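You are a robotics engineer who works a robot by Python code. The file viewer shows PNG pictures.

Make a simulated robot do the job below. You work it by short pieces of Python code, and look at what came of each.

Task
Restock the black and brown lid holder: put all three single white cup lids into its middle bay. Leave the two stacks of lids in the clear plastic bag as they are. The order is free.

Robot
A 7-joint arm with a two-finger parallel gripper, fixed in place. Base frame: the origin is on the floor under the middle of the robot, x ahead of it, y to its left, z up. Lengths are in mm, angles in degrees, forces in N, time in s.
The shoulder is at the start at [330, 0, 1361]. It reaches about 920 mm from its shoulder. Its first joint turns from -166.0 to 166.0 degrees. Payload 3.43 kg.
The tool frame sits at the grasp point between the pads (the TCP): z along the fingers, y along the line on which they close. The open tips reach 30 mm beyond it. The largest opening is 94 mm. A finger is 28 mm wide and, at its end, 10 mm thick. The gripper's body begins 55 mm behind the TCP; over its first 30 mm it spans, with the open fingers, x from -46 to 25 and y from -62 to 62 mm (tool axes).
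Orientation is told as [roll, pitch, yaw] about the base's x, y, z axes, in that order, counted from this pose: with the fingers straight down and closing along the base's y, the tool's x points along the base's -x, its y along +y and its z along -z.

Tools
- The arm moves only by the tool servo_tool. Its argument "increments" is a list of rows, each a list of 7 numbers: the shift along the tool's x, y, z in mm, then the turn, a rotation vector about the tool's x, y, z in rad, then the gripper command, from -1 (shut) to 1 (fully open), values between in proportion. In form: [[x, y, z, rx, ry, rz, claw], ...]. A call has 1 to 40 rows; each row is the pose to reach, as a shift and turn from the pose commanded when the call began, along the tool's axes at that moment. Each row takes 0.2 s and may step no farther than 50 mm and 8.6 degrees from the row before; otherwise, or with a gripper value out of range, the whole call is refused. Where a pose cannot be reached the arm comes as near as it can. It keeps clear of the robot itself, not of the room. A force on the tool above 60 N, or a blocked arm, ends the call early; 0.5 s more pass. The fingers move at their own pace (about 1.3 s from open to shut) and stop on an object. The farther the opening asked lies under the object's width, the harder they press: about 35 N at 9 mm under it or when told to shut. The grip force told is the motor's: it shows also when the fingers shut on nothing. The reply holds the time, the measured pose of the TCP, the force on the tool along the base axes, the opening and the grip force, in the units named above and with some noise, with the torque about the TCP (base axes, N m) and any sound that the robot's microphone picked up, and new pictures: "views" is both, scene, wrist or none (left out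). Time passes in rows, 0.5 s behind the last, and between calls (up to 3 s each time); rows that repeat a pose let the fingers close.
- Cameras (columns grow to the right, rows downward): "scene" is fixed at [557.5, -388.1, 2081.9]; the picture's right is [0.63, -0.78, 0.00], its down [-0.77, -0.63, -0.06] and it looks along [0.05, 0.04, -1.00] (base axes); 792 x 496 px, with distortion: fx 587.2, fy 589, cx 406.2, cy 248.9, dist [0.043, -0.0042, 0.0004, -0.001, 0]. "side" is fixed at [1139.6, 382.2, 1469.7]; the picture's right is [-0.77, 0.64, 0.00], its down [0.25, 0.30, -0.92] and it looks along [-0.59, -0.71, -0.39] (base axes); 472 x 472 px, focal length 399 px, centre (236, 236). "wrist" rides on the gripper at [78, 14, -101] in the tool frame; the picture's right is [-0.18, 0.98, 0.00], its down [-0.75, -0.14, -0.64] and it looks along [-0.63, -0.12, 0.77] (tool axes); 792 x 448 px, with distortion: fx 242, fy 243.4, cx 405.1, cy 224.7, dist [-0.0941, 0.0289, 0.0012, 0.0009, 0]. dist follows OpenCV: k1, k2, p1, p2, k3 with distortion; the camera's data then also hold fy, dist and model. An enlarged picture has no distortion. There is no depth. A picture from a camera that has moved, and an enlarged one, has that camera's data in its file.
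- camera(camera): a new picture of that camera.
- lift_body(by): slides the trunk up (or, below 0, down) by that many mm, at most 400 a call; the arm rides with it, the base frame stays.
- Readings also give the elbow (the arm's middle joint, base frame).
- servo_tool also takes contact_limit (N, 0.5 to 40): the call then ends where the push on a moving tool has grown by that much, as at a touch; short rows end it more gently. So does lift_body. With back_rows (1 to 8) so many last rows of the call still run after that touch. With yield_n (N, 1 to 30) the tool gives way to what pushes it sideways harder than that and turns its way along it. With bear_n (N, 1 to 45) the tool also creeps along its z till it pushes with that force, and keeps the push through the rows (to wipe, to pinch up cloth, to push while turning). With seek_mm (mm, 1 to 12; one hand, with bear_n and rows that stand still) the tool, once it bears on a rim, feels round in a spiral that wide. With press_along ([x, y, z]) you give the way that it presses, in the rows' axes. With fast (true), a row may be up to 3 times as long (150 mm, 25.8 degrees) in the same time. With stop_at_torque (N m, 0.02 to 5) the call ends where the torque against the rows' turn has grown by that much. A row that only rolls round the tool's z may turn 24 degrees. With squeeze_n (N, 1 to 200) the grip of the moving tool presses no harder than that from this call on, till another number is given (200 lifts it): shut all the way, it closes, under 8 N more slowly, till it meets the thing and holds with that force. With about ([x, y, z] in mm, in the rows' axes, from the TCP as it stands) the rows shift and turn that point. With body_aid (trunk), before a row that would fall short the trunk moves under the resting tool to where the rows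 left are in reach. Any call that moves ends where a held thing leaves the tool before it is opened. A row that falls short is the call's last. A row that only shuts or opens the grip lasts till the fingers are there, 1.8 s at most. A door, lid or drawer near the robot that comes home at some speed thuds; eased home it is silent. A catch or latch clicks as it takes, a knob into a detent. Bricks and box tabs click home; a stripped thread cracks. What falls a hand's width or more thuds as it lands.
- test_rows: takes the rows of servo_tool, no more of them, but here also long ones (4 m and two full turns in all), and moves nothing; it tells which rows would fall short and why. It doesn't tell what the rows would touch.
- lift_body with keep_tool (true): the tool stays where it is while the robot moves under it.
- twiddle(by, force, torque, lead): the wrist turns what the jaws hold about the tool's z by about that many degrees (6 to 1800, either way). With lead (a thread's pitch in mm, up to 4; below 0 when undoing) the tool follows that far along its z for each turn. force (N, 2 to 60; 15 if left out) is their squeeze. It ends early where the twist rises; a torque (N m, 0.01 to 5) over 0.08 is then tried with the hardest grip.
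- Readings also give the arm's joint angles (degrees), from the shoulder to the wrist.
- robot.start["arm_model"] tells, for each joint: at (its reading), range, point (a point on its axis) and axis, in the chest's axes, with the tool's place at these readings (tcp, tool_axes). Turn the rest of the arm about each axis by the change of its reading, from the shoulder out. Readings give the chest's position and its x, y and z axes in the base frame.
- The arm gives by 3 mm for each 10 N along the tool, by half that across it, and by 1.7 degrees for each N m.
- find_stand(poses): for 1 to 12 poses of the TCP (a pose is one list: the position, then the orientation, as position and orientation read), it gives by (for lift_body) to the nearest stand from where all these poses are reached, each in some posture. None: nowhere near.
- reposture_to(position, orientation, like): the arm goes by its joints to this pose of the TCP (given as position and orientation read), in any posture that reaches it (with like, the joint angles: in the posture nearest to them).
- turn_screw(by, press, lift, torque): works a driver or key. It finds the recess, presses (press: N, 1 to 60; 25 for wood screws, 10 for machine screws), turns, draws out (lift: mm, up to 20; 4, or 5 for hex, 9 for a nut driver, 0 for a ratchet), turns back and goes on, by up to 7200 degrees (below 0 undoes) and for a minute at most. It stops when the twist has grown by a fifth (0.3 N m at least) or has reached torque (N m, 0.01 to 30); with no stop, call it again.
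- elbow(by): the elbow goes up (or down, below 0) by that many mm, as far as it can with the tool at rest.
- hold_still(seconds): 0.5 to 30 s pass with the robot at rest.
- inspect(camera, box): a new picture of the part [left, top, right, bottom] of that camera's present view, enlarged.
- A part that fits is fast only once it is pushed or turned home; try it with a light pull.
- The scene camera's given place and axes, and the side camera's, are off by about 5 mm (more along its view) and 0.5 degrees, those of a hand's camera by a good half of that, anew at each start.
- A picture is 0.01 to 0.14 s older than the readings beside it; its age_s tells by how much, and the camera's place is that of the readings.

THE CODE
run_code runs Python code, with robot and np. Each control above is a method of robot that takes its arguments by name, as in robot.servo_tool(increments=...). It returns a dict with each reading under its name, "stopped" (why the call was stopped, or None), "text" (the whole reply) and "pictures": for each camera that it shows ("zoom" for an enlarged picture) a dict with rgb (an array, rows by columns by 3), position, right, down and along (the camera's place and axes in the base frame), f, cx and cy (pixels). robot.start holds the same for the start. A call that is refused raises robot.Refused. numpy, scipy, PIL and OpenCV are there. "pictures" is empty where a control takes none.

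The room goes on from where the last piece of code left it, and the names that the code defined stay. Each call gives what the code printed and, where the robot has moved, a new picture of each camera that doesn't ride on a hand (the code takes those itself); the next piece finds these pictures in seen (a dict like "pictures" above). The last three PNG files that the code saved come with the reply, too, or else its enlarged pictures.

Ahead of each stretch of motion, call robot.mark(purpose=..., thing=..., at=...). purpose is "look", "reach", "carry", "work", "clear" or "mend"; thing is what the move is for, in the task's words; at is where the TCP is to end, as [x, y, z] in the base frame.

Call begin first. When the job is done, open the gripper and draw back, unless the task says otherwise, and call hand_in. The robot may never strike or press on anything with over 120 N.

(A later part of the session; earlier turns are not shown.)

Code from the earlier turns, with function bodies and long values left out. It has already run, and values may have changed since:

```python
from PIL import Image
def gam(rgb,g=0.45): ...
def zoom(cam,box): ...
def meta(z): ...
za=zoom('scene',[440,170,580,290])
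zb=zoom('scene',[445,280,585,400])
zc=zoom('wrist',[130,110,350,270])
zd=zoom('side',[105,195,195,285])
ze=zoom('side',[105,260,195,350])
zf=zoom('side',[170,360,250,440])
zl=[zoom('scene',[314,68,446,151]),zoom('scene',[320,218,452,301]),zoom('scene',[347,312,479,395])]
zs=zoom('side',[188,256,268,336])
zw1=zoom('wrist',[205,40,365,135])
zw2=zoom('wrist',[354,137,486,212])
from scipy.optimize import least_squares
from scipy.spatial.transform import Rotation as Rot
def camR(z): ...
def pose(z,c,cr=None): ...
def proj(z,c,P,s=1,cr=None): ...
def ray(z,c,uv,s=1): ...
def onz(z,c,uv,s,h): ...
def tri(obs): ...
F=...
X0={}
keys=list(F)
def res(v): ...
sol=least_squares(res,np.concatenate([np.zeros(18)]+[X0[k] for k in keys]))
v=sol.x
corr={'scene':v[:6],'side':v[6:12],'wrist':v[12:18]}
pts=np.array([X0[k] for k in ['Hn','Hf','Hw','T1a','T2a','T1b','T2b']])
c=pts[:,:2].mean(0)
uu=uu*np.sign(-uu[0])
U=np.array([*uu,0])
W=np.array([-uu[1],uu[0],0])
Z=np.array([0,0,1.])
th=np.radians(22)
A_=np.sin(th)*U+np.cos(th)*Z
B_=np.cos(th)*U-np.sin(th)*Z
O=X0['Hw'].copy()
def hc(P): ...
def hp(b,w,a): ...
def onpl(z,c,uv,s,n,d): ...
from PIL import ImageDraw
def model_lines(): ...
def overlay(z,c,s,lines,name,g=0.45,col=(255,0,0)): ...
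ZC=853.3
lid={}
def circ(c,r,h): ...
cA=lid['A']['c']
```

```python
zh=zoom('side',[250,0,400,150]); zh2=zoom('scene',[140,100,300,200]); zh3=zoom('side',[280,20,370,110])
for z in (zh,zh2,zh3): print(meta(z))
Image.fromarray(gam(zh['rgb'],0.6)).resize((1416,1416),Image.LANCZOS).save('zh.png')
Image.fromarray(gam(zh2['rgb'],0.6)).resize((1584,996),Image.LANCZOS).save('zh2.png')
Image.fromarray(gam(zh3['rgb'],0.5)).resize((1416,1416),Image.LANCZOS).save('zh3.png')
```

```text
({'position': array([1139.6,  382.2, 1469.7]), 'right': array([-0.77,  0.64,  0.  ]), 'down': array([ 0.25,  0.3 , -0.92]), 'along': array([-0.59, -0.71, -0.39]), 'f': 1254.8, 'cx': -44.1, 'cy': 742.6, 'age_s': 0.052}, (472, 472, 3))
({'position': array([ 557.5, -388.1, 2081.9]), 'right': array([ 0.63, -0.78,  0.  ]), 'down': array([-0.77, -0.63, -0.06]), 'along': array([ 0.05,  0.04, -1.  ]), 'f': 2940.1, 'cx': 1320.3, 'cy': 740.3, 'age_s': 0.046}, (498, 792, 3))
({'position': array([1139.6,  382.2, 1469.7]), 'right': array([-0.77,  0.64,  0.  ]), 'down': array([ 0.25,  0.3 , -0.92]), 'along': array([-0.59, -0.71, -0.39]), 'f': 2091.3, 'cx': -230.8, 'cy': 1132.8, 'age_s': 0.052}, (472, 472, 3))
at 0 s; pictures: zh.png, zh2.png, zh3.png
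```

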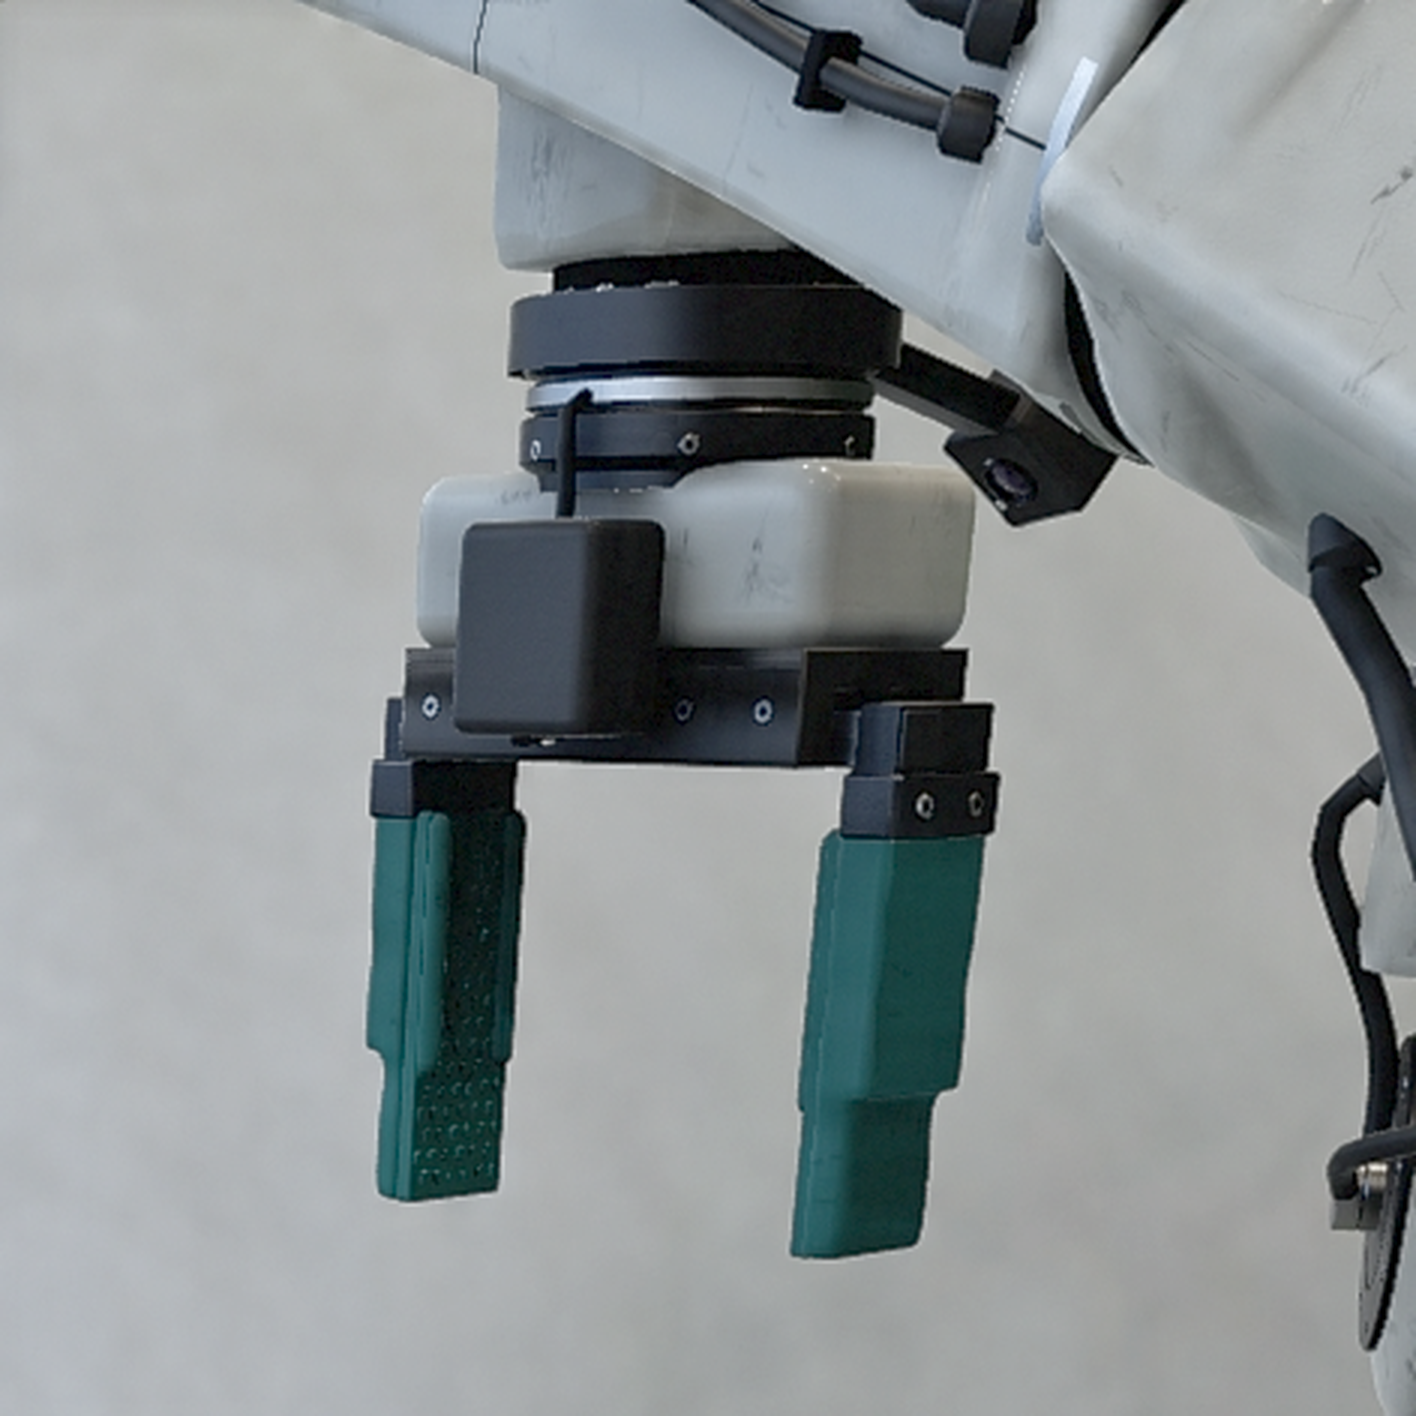

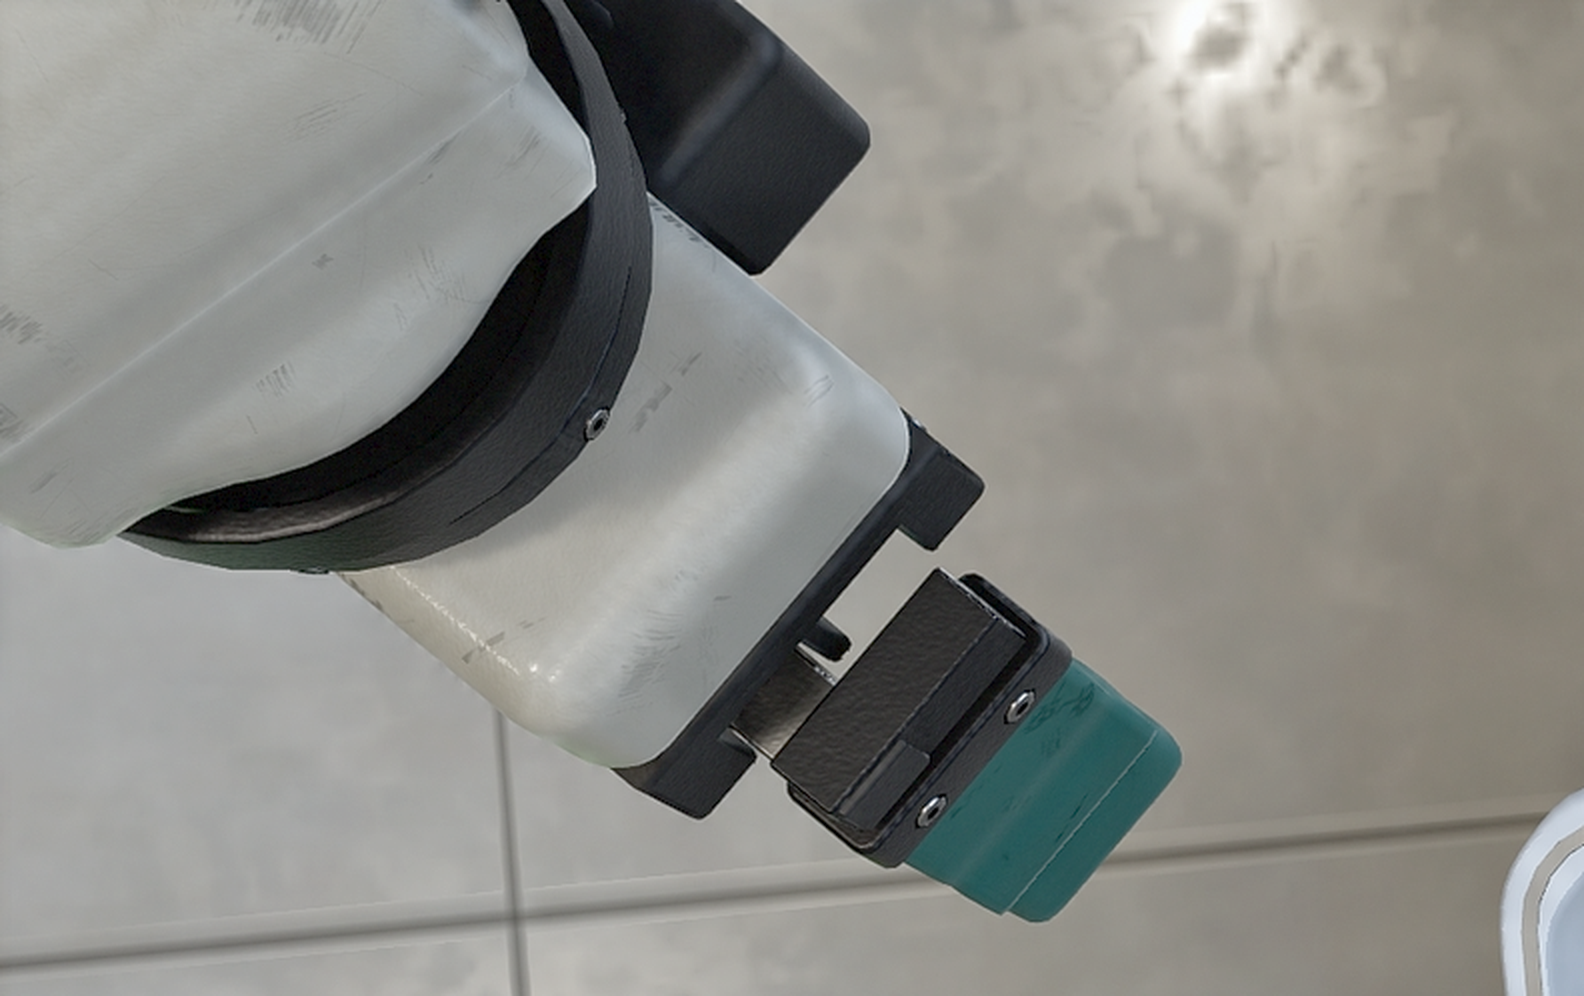

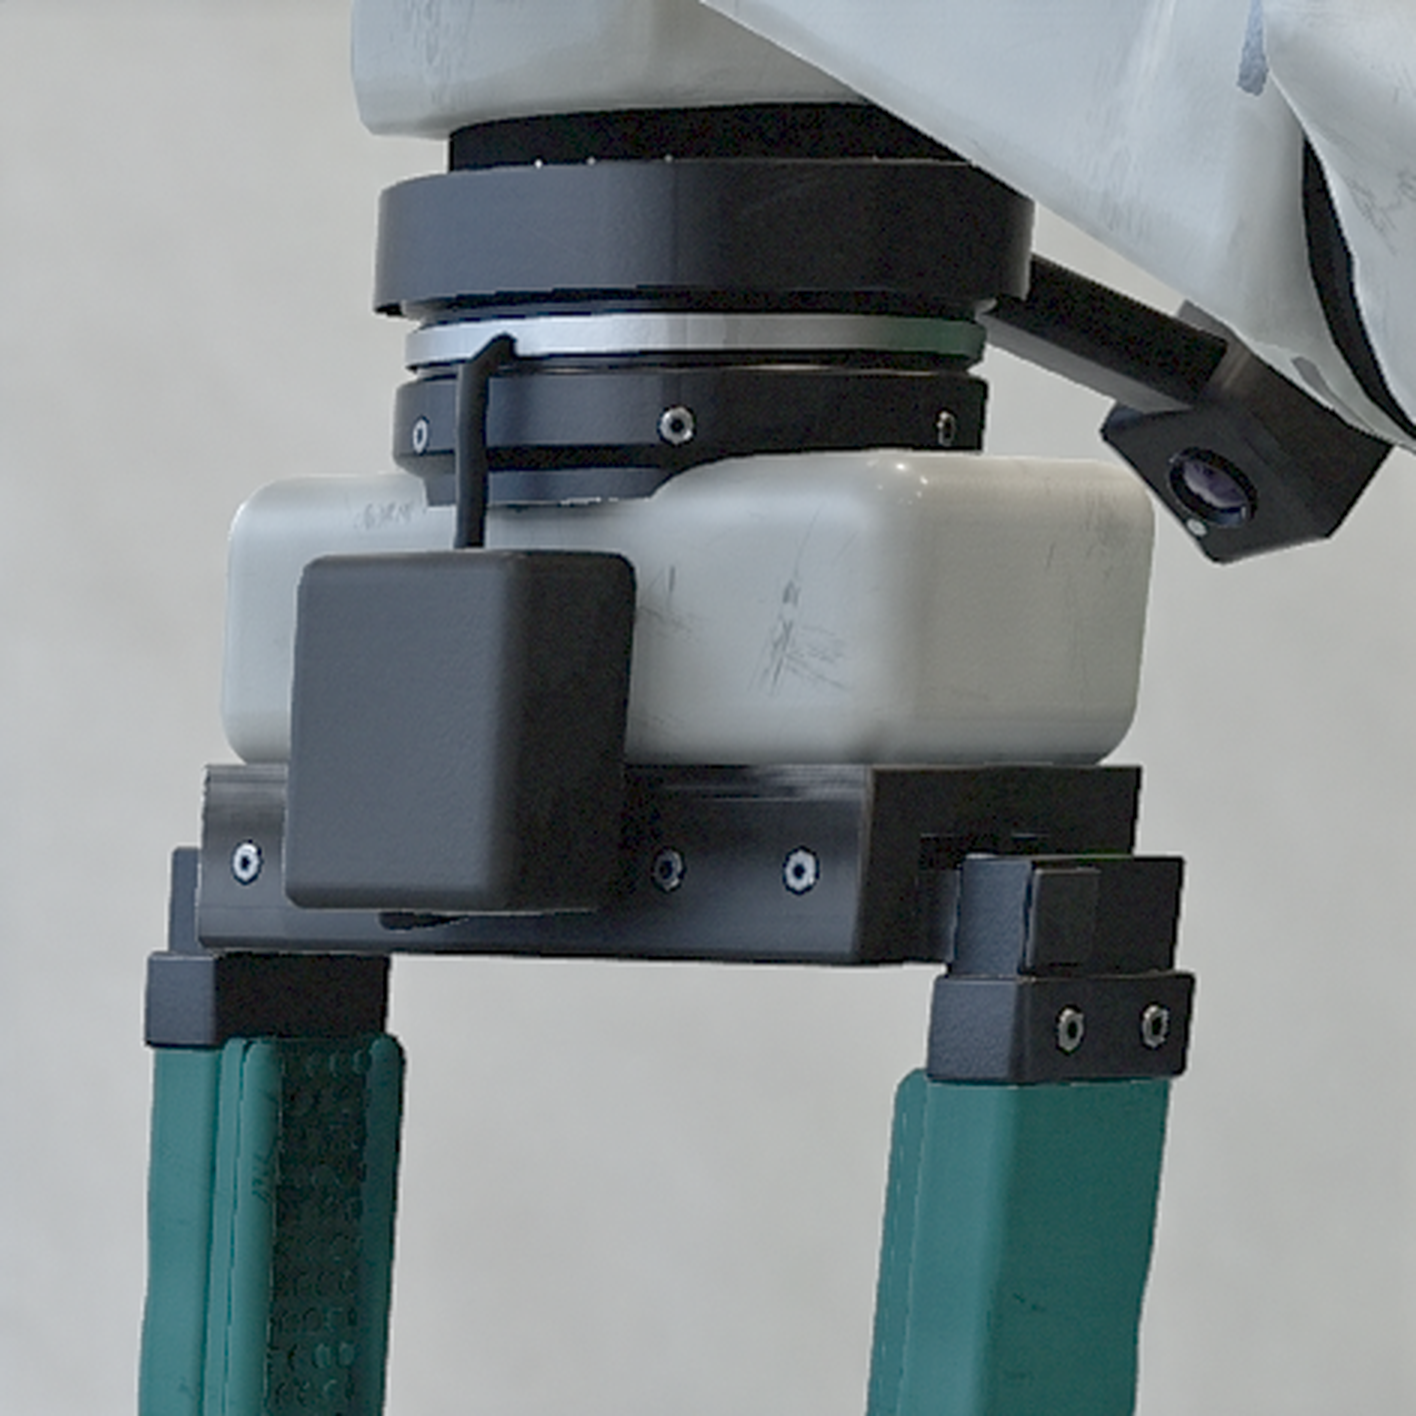

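```python
R0=np.diag([-1.,1,-1])
def Rof(o): return Rot.from_euler('xyz',o,degrees=True).as_matrix()@R0
def oof(R): return Rot.from_matrix(R@R0.T).as_euler('xyz',degrees=True)
def box(x0,x1,y0,y1,z0,z1):
    q=[(x0,y0),(x1,y0),(x1,y1),(x0,y1),(x0,y0)]
    return [[(x,y,z) for x,y in q] for z in (z0,z1)]+[[(x,y,z0),(x,y,z1)] for x,y in q[:4]]
def hand_lines(p,R,wd=94):
    h=wd/2
    L=box(-14,14,h,h+10,0,30)+box(-14,14,-h-10,-h,0,30)+box(-25,25,-50,50,-85,-62)+box(-25,25,-50,50,-120,-85)+box(-46,-25,-16,16,-109,-68)+[circ((0,0),39,-140),circ((0,0),39,-156)]
    return [np.array(l,float)@R.T+p for l in L]
p0=np.array(robot.start['position']); Rs=Rof([0,0,0])
overlay(zh,'side',3,hand_lines(p0,Rs),'o1.png',0.6); overlay(zh2,'scene',2,hand_lines(p0,Rs),'o2.png',0.6)
zw3=zoom('wrist',[230,120,630,346])
overlay(zw3,'wrist',2,hand_lines(p0,Rs)[:18],'o3.png',0.5); print(meta(zw3))
```

```text
({'position': array([ 458.5,  -95.8, 1493.6]), 'right': array([ 0.18,  0.98, -0.  ]), 'down': array([ 0.75, -0.14,  0.64]), 'along': array([ 0.63, -0.12, -0.77]), 'f': 447.6, 'cx': 344.8, 'cy': 207.9, 'age_s': 0.037}, (447, 792, 3))
at 0 s; pictures: o1.png, o2.png, o3.png
```

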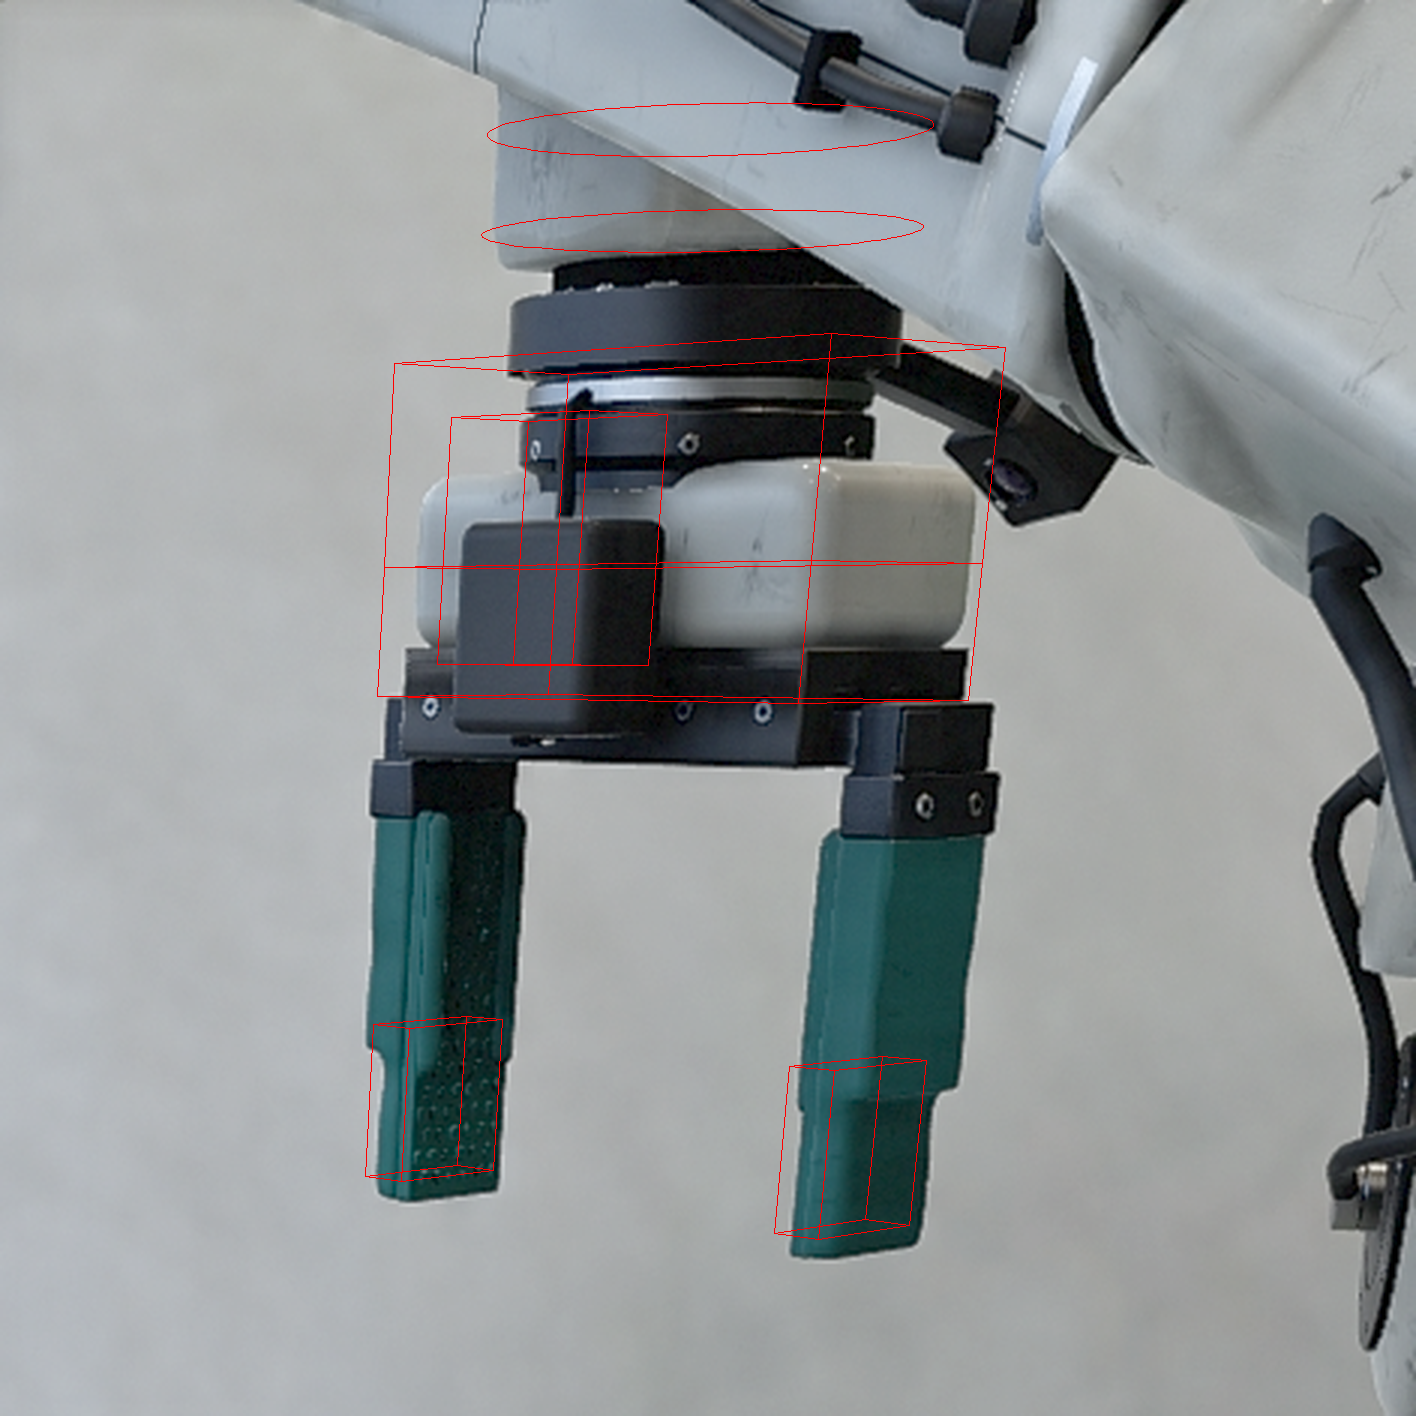

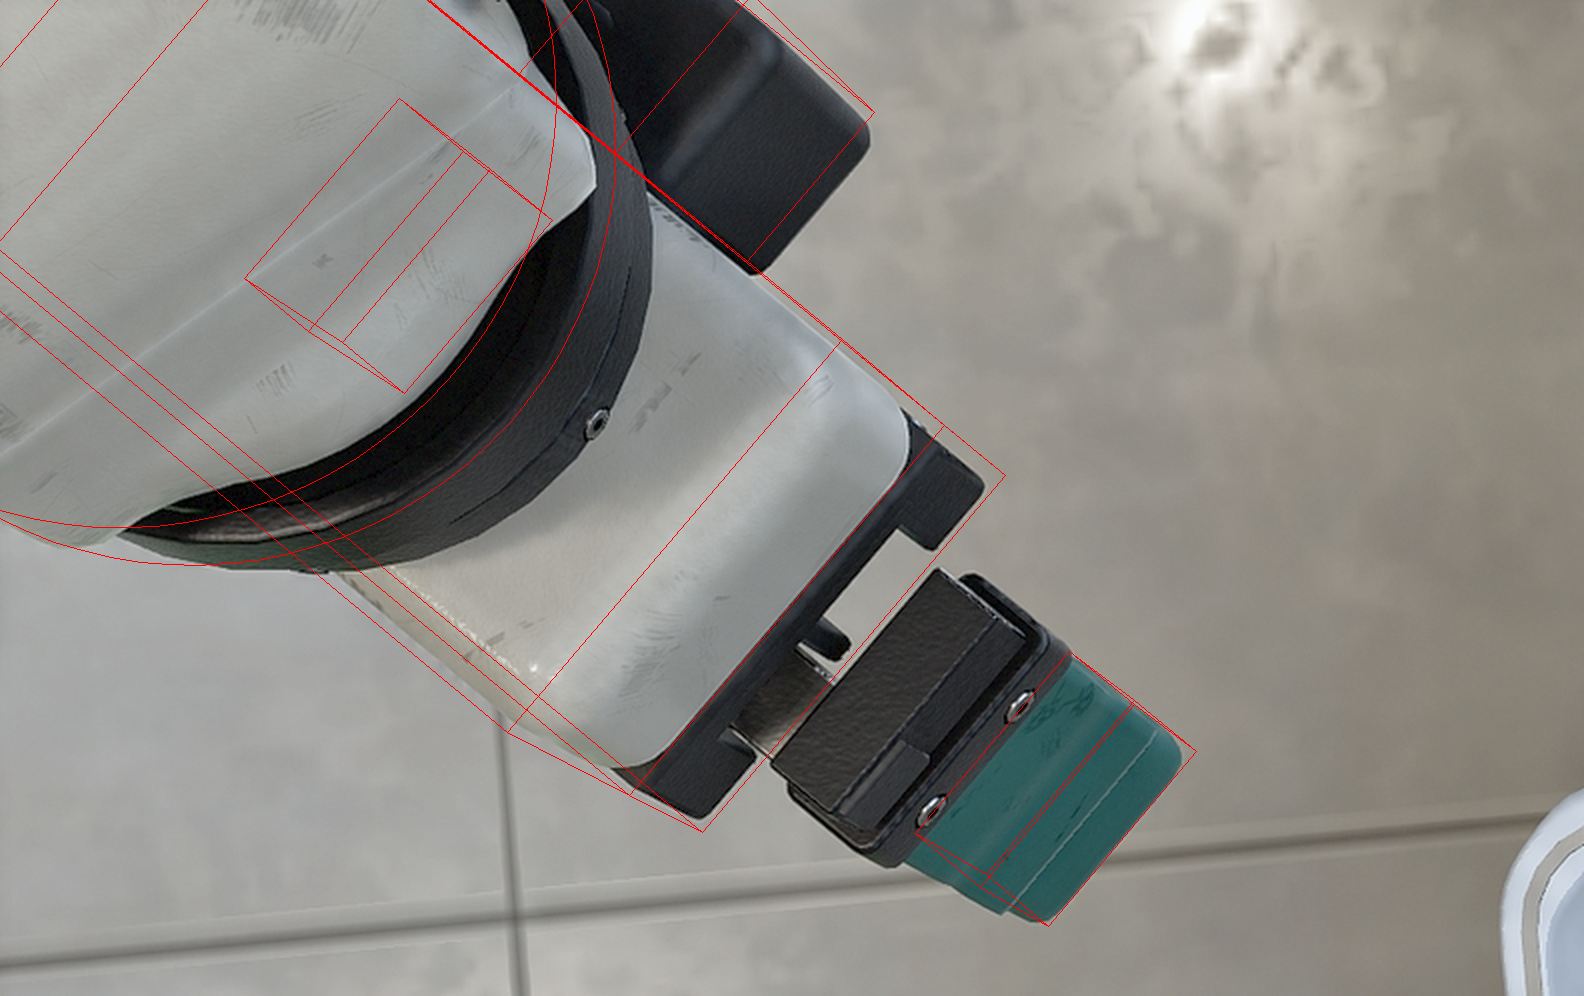

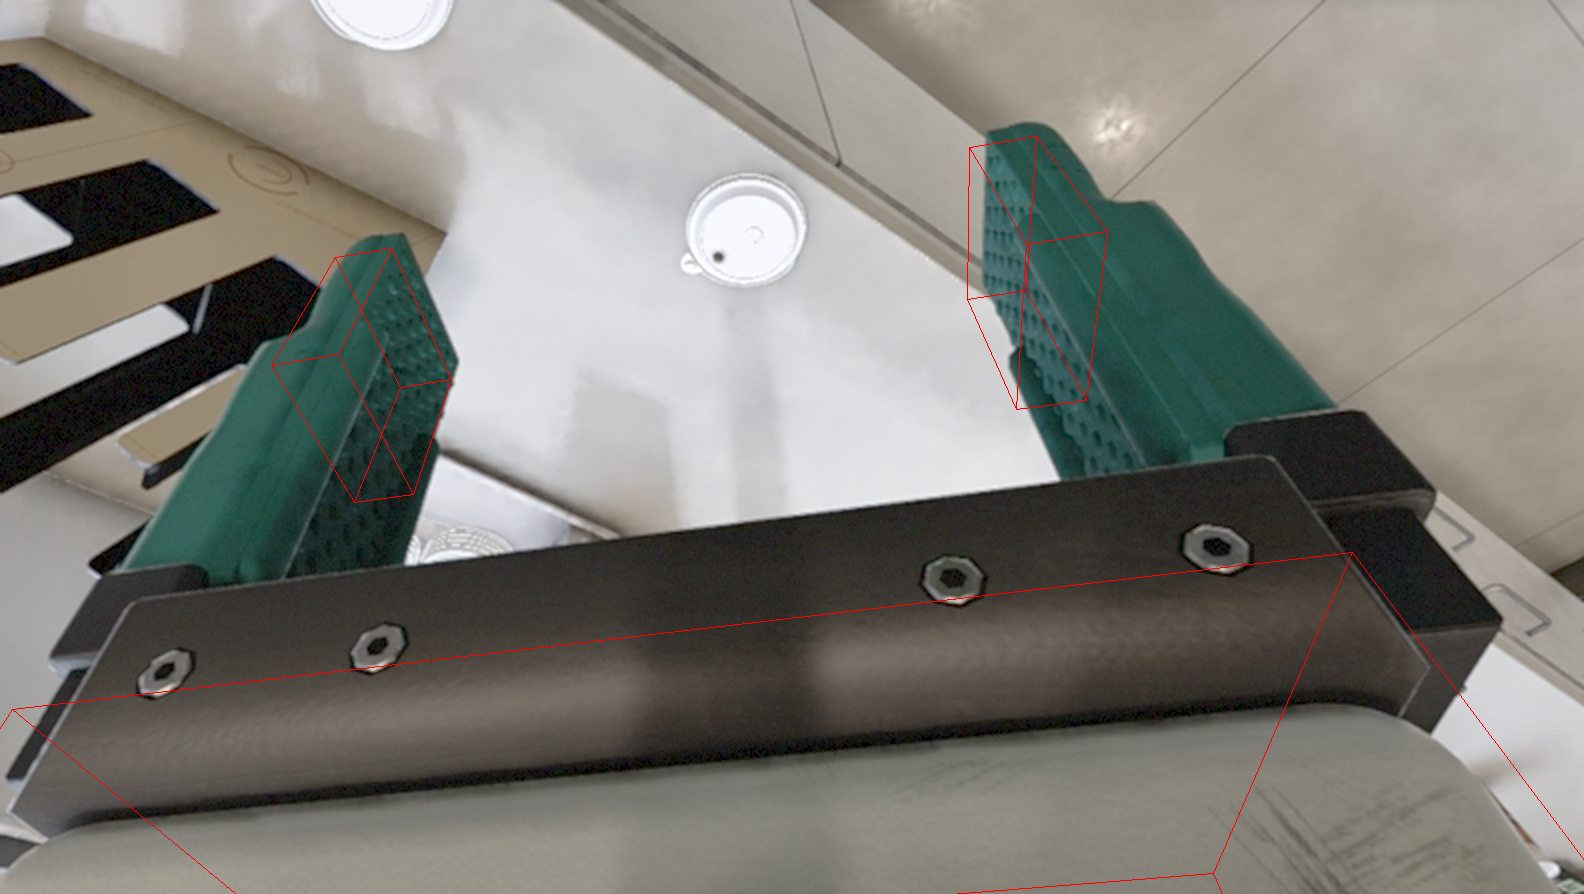

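```python
hw=46.95
# hand features: function of params g=(xr,yr,z1,z2,xs,zs,ys1,ys2,xm,ym,zm,xt)
g0=np.array([24,48,-53,-71,24.5,-61,23,40,8,62,-46,14.])
HF=[(zw3,'wrist',2,(403,234),lambda g:(g[11],-hw,30)),(zw3,'wrist',2,(459,361),lambda g:(-g[11],-hw,30)),(zw3,'wrist',2,(987,131),lambda g:(g[11],hw,30)),(zw3,'wrist',2,(983,281),lambda g:(-g[11],hw,30)),
(zh,'side',3,(410,1201),lambda g:(-g[11],-hw,30)),(zh,'side',3,(497,1190),lambda g:(g[11],-hw,30)),(zh,'side',3,(790,1256),lambda g:(-g[11],hw,30)),
(zw3,'wrist',2,(131,603),lambda g:(g[0],-g[1],g[2])),(zw3,'wrist',2,(1274,455),lambda g:(g[0],g[1],g[2])),(zw3,'wrist',2,(10,812),lambda g:(g[0],-g[1],g[3])),(zw3,'wrist',2,(1430,667),lambda g:(g[0],g[1],g[3])),
(zh,'side',3,(402,757),lambda g:(-g[0],-g[1],g[2])),(zh,'side',3,(406,649),lambda g:(-g[0],-g[1],g[3])),(zh,'side',3,(797,768),lambda g:(-g[0],g[1],g[2])),(zh,'side',3,(806,650),lambda g:(-g[0],g[1],g[3])),(zh,'side',3,(968,649),lambda g:(g[0],g[1],g[3])),
(zh2,'scene',2,(986,487),lambda g:(-g[0],-g[1],g[2])),(zh2,'scene',2,(703,821),lambda g:(g[0],-g[1],g[2])),
(zw3,'wrist',2,(166,673),lambda g:(g[4],-g[7],g[5])),(zw3,'wrist',2,(379,648),lambda g:(g[4],-g[6],g[5])),(zw3,'wrist',2,(954,580),lambda g:(g[4],g[6],g[5])),(zw3,'wrist',2,(1217,549),lambda g:(g[4],g[7],g[5])),
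(zh,'side',3,(430,706),lambda g:(-g[4],-g[7],g[5])),(zh,'side',3,(683,709),lambda g:(-g[4],g[6],g[5])),(zh,'side',3,(762,711),lambda g:(-g[4],g[7],g[5])),
(zh,'side',3,(924,805),lambda g:(-g[8],g[9],g[10])),(zh,'side',3,(976,803),lambda g:(g[8],g[9],g[10])),(zh2,'scene',2,(1019,706),lambda g:(-g[8],-g[9],g[10])),(zh2,'scene',2,(932,811),lambda g:(g[8],-g[9],g[10]))]
def BA(verbose=True):
    global corr,gh
    keys=list(F)
    for k in keys:
        if k not in X0: X0[k]=tri(F[k])[0]
    def res(v):
        cr={'scene':v[:6],'side':v[6:12],'wrist':v[12:18]}; g=v[18:30]; d=v[30:36]
        r=[v[:6]/[4,4,7,.4,.4,.4],v[6:12]/[4,4,7,.4,.4,.4],v[12:18]/[2.3,2.3,4,.25,.25,.25],(g-g0)/3,d/[.3,.3,.3,.07,.07,.07]]
        Rr=Rot.from_rotvec(np.radians(d[3:])).as_matrix()@Rs
        for z,c,s,uv,fn in HF: r.append((proj(z,c,p0+d[:3]+Rr@np.array(fn(g)),s,cr)-uv)/3)
        for i,k in enumerate(keys):
            X=v[36+3*i:39+3*i]
            for z,c,s,uv in F[k]:
                r.append((proj(z,c,X,s,cr)-uv)/(z.get('sig',1)*(2 if k[0] in 'ABC' else 4)))
        P={k:v[36+3*i:39+3*i] for i,k in enumerate(keys)}
        for f in 'hpc': r.append(np.array([P['A'+f][2]-P['B'+f][2],P['C'+f][2]-P['B'+f][2]])/0.4)
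        return np.concatenate(r)
    sol=least_squares(res,np.concatenate([np.zeros(18),g0,np.zeros(6)]+[X0[k] for k in keys]))
    v=sol.x; corr={'scene':v[:6],'side':v[6:12],'wrist':v[12:18]}; gh=v[18:30]
    C=np.sqrt(np.diag(np.linalg.inv(sol.jac.T@sol.jac)))
    print(sol.cost,'\n',v[:18].reshape(3,6),'\n',gh,v[30:36])
    for i,k in enumerate(keys):
        X0[k]=v[36+3*i:39+3*i]
        if verbose: print(k,X0[k],C[36+3*i:39+3*i],tri(F[k])[1])
BA()
```

```text
17.319191818990554 
 [[-3.97 -3.51  9.03 -0.16  0.27 -0.29]
 [-1.83 -3.54 11.65  0.15  0.34  0.21]
 [-2.61  2.74 -2.34 -0.1   0.25  0.03]] 
 [ 23.37  46.6  -53.99 -72.46  24.23 -62.7   21.26  38.72   7.39  62.61 -47.61  13.38] [-0.01  0.05 -0.03 -0.01 -0.    0.  ]
Ah [ 811.43 -139.16  881.61] [1.47 1.28 2.21] [0.1, 0.1, 0.1]
Ap [ 823.04 -164.34  869.95] [1.5  1.35 2.27] [0.2, 0.0, 0.2]
Ac [ 797.74 -109.73  881.24] [1.44 1.23 2.21] [0.2, 0.2, 0.1]
Bh [ 549.98 -333.6   881.53] [1.16 1.54 2.22] [0.0, 0.0, 0.0]
Bp [ 525.16 -345.54  870.17] [1.21 1.59 2.27] [0.3, 0.2, 0.4]
Bc [ 579.2  -319.65  881.23] [1.14 1.51 2.22] [0.1, 0.0, 0.1]
Ch [ 482.83 -487.82  881.53] [1.36 2.11 2.25] [0.1, 0.1, 0.2]
Cp [ 510.09 -481.96  870.04] [1.33 2.1  2.3 ] [0.1, 0.1, 0.1]
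Cc [ 451.08 -494.41  881.09] [1.43 2.14 2.25] [0.1, 0.1, 0.1]
Hn [ 759.87 -345.3   865.57] [1.47 1.88 2.46] [0.2, 0.3, 0.5]
Hf [ 568.42 -561.79  865.7 ] [1.77 3.13 2.84] [0.3, 0.3]
Hw [ 756.51 -349.27  980.77] [1.36 1.72 1.93] [0.0, 0.0]
Hwb [ 836.77 -420.6   980.67] [1.57 2.01 1.98] [0.3, 0.3]
T1a [ 653.3  -465.51 1148.97] [1.09 1.78 1.34] [0.3, 0.2, 0.3]
T2a [ 590.51 -536.56 1110.52] [1.17 2.09 1.53] [0.4, 0.3, 0.6]
T1b [ 628.02 -494.26 1134.13] [1.11 1.9  1.41] [0.3, 0.9, 1.1]
T2b [ 565.97 -564.48 1096.34] [1.22 2.23 1.6 ] [0.2, 0.8, 0.7]
at 0 s; pictures: none, as the robot has not moved
```

```python
from scipy.spatial.transform import Slerp
def update_geom():
    global U,W,A_,B_,O,lid,ZC,SC
    pts=np.array([X0[k] for k in ['Hn','Hf','Hw','T1a','T2a','T1b','T2b']])
    c=pts[:,:2].mean(0); uu=np.linalg.svd(pts[:,:2]-c)[2][0]; uu=uu*np.sign(-uu[0])
    U=np.array([*uu,0]); W=np.array([-uu[1],uu[0],0])
    A_=np.sin(th)*U+np.cos(th)*Z; B_=np.cos(th)*U-np.sin(th)*Z; O=X0['Hw'].copy()
    for k,z,uv in (('A',zl[0],(763,486)),('B',zl[1],(782,479)),('C',zl[2],(801,543))):
        cc=onz(z,'scene',uv,2,X0[k+'c'][2]+0.7); t=X0[k+'p']-cc
        lid[k]=dict(c=cc,tab=float(np.degrees(np.arctan2(t[1],t[0]))))
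    SC=hc(X0['Hwb'])[1]/109.15
    print(lid,SC,O,U)
update_geom()
cmd={'p':p0.copy(),'R':Rs.copy()}
def rows_of(path,g):
    out=[]
    for i,(p,R) in enumerate(path):
        gi=g[i] if hasattr(g,'__len__') else g
        out.append([*map(float,cmd['R'].T@(p-cmd['p'])),*map(float,Rot.from_matrix(cmd['R'].T@R).as_rotvec()),float(gi)])
    return out
def show(r):
    print({k:r[k] for k in r if k in('stopped','clock','position','orientation','wrist_force','wrist_torque','width','gripper_force','joint angles','elbow','chest position') or 'sound' in k})
def run(path,g,**kw):
    r=robot.servo_tool(increments=rows_of(path,g),**kw)
    if r['stopped']: cmd['p']=np.array(r['position']); cmd['R']=Rof(r['orientation'])
    else: cmd['p'],cmd['R']=path[-1][0].copy(),path[-1][1].copy()
    print(r['text']); print('cmd',cmd['p'],oof(cmd['R'])); return r
def bez(P,t):
    P=[np.array(p,float) for p in P]
    while len(P)>1: P=[(1-t)*a+t*b for a,b in zip(P[:-1],P[1:])]
    return P[0]
def sm(x): x=np.clip(x,0,1); return x*x*(3-2*x)
def slerp(Ra,Rb,t): return Ra@Rot.from_rotvec(t*Rot.from_matrix(Ra.T@Rb).as_rotvec()).as_matrix()
def timed(fn,vmax=42,wmax=7,acc=12,v0=0,v1=0,N=600):
    ts=np.linspace(0,1,N+1); Q=[fn(t) for t in ts]
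    ds=np.array([max(np.linalg.norm(b[0]-a[0]),np.degrees(Rot.from_matrix(a[1].T@b[1]).magnitude())*vmax/wmax,1e-6) for a,b in zip(Q[:-1],Q[1:])])
    s=np.r_[0,np.cumsum(ds)]; m=(s[:-1]+s[1:])/2
    v=np.minimum(vmax,np.minimum(np.sqrt(v0**2+2*acc*m),np.sqrt(v1**2+2*acc*(s[-1]-m))))
    T=np.r_[0,np.cumsum(ds/v)]; n=int(np.ceil(T[-1]))
    return [fn(np.interp(T[-1]*(i+1)/n,T,ts)) for i in range(n)]
yawA=lid['A']['tab']+45+90
RA=Rof([0,0,yawA]); pA=np.array([*lid['A']['c'][:2],945.])
pathA=timed(lambda t:(bez([p0,p0+[170,0,-110],pA+[0,0,200],pA],t),slerp(Rs,RA,sm(t/0.9))))
print(len(pathA),yawA); print(robot.test_rows(increments=rows_of(pathA,1))['text'])
RH=np.array([B_,-W,-A_]).T; print(oof(RH),np.linalg.det(RH))
tst=[(pA,RA),(pA+[0,0,-50],RA),(pA+[-30,-50,300],RA),(hp(154,54,290),RH),(hp(154,54,180),RH),(hp(154,54,65),RH)]
r=robot.test_rows(increments=rows_of(tst,1)); print(r)
```

```text
{'A': {'c': array([ 800.12, -115.55,  881.94]), 'tab': -64.8410569846846}, 'B': {'c': array([ 573.74, -322.38,  881.93]), 'tab': -154.5089796970918}, 'C': {'c': array([ 456.88, -493.23,  881.79]), 'tab': 11.960191711908278}} 0.9837231075691595 [ 756.51 -349.27  980.77] [-0.66 -0.75  0.  ]
18 70.1589430153154
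every row is in reach
[  0.   -22.    48.49] 1.0
{'stopped': None, 'text': 'every row is in reach', 'every row is in reach': '', 'pictures': {}}
at 0 s; pictures: scene, side
```

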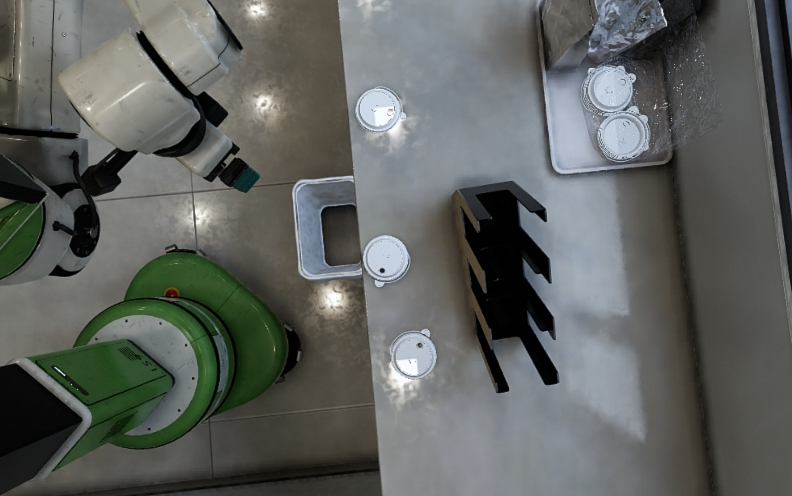

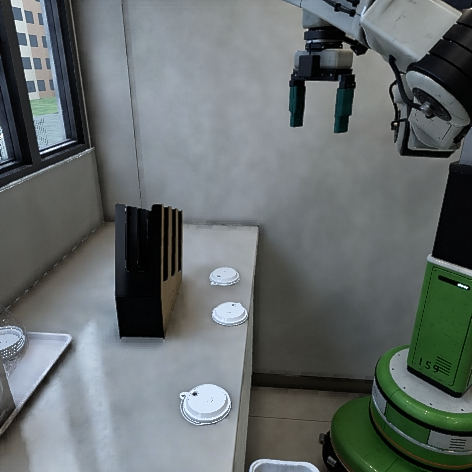

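```python
robot.mark(purpose='reach',thing='first single white cup lid',at=[800.1,-115.6,895])
rA1=run(pathA,1,views='wrist')
def boxaround(z,c,P,m=8):
    uv=proj(z,c,np.array(P)); h,w=z['rgb'].shape[:2]
    return [int(max(0,uv[:,0].min()-m)),int(max(0,uv[:,1].min()-m)),int(min(w,uv[:,0].max()+m)),int(min(h,uv[:,1].max()+m))]
def save(z,n,s=2,g=1.0): Image.fromarray(gam(z['rgb'],g)).resize((z['rgb'].shape[1]*s,z['rgb'].shape[0]*s),Image.LANCZOS).save(n)
wA=rA1['pictures']['wrist']; save(wA,'w.png',2)
zA1=zoom('wrist',boxaround(wA,'wrist',circ(lid['A']['c'],70,875),25)); save(zA1,'zA1.png',2); print(meta(zA1))
zA2=zoom('side',[135,290,285,440]); save(zA2,'zA2.png',3,0.8); print(meta(zA2))
```

```text
clock: 4.2
position: [798.5, -114.8, 944.3]
orientation: [-0.1, 0.2, 69.9]
wrist_force: [0.5, -0.2, 0.3]
wrist_torque: [0.01, -0.01, 0.01]
width: 93.8
gripper_force: 0.0
joint angles: [-33.1, 73.3, 104.2, 84.7, -74.1, -74.7, -125.8]
elbow: [646.1, 158.8, 1244.9]
joints allow a turn about the tool's z of: [300.0, -80.0]
trunk travel left (down, up): [-556.0, 54.0]
chest position: [330.0, -0.7, 1360.0]
chest axes: [[1.0, 0.0, -0.0002], [0.0, 1.0, 0.0], [0.0002, 0.0, 1.0]]
cmd [ 800.12 -115.55  945.  ] [ 0.    0.   70.16]
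({'position': array([ 759.1, -183.2, 1044.9]), 'right': array([-0.86,  0.51,  0.  ]), 'down': array([0.39, 0.66, 0.64]), 'along': array([ 0.33,  0.55, -0.77]), 'f': 445.7, 'cx': 394.8, 'cy': 395.9, 'age_s': 0.028}, (447, 792, 3))
({'position': array([1139.6,  382.2, 1469.7]), 'right': array([-0.77,  0.64,  0.  ]), 'down': array([ 0.25,  0.3 , -0.92]), 'along': array([-0.59, -0.71, -0.39]), 'f': 1254.8, 'cx': 317.8, 'cy': -169.9, 'age_s': 0.044}, (472, 472, 3))
at 4 s; pictures: scene, side, w.png, zA1.png, zA2.png
```

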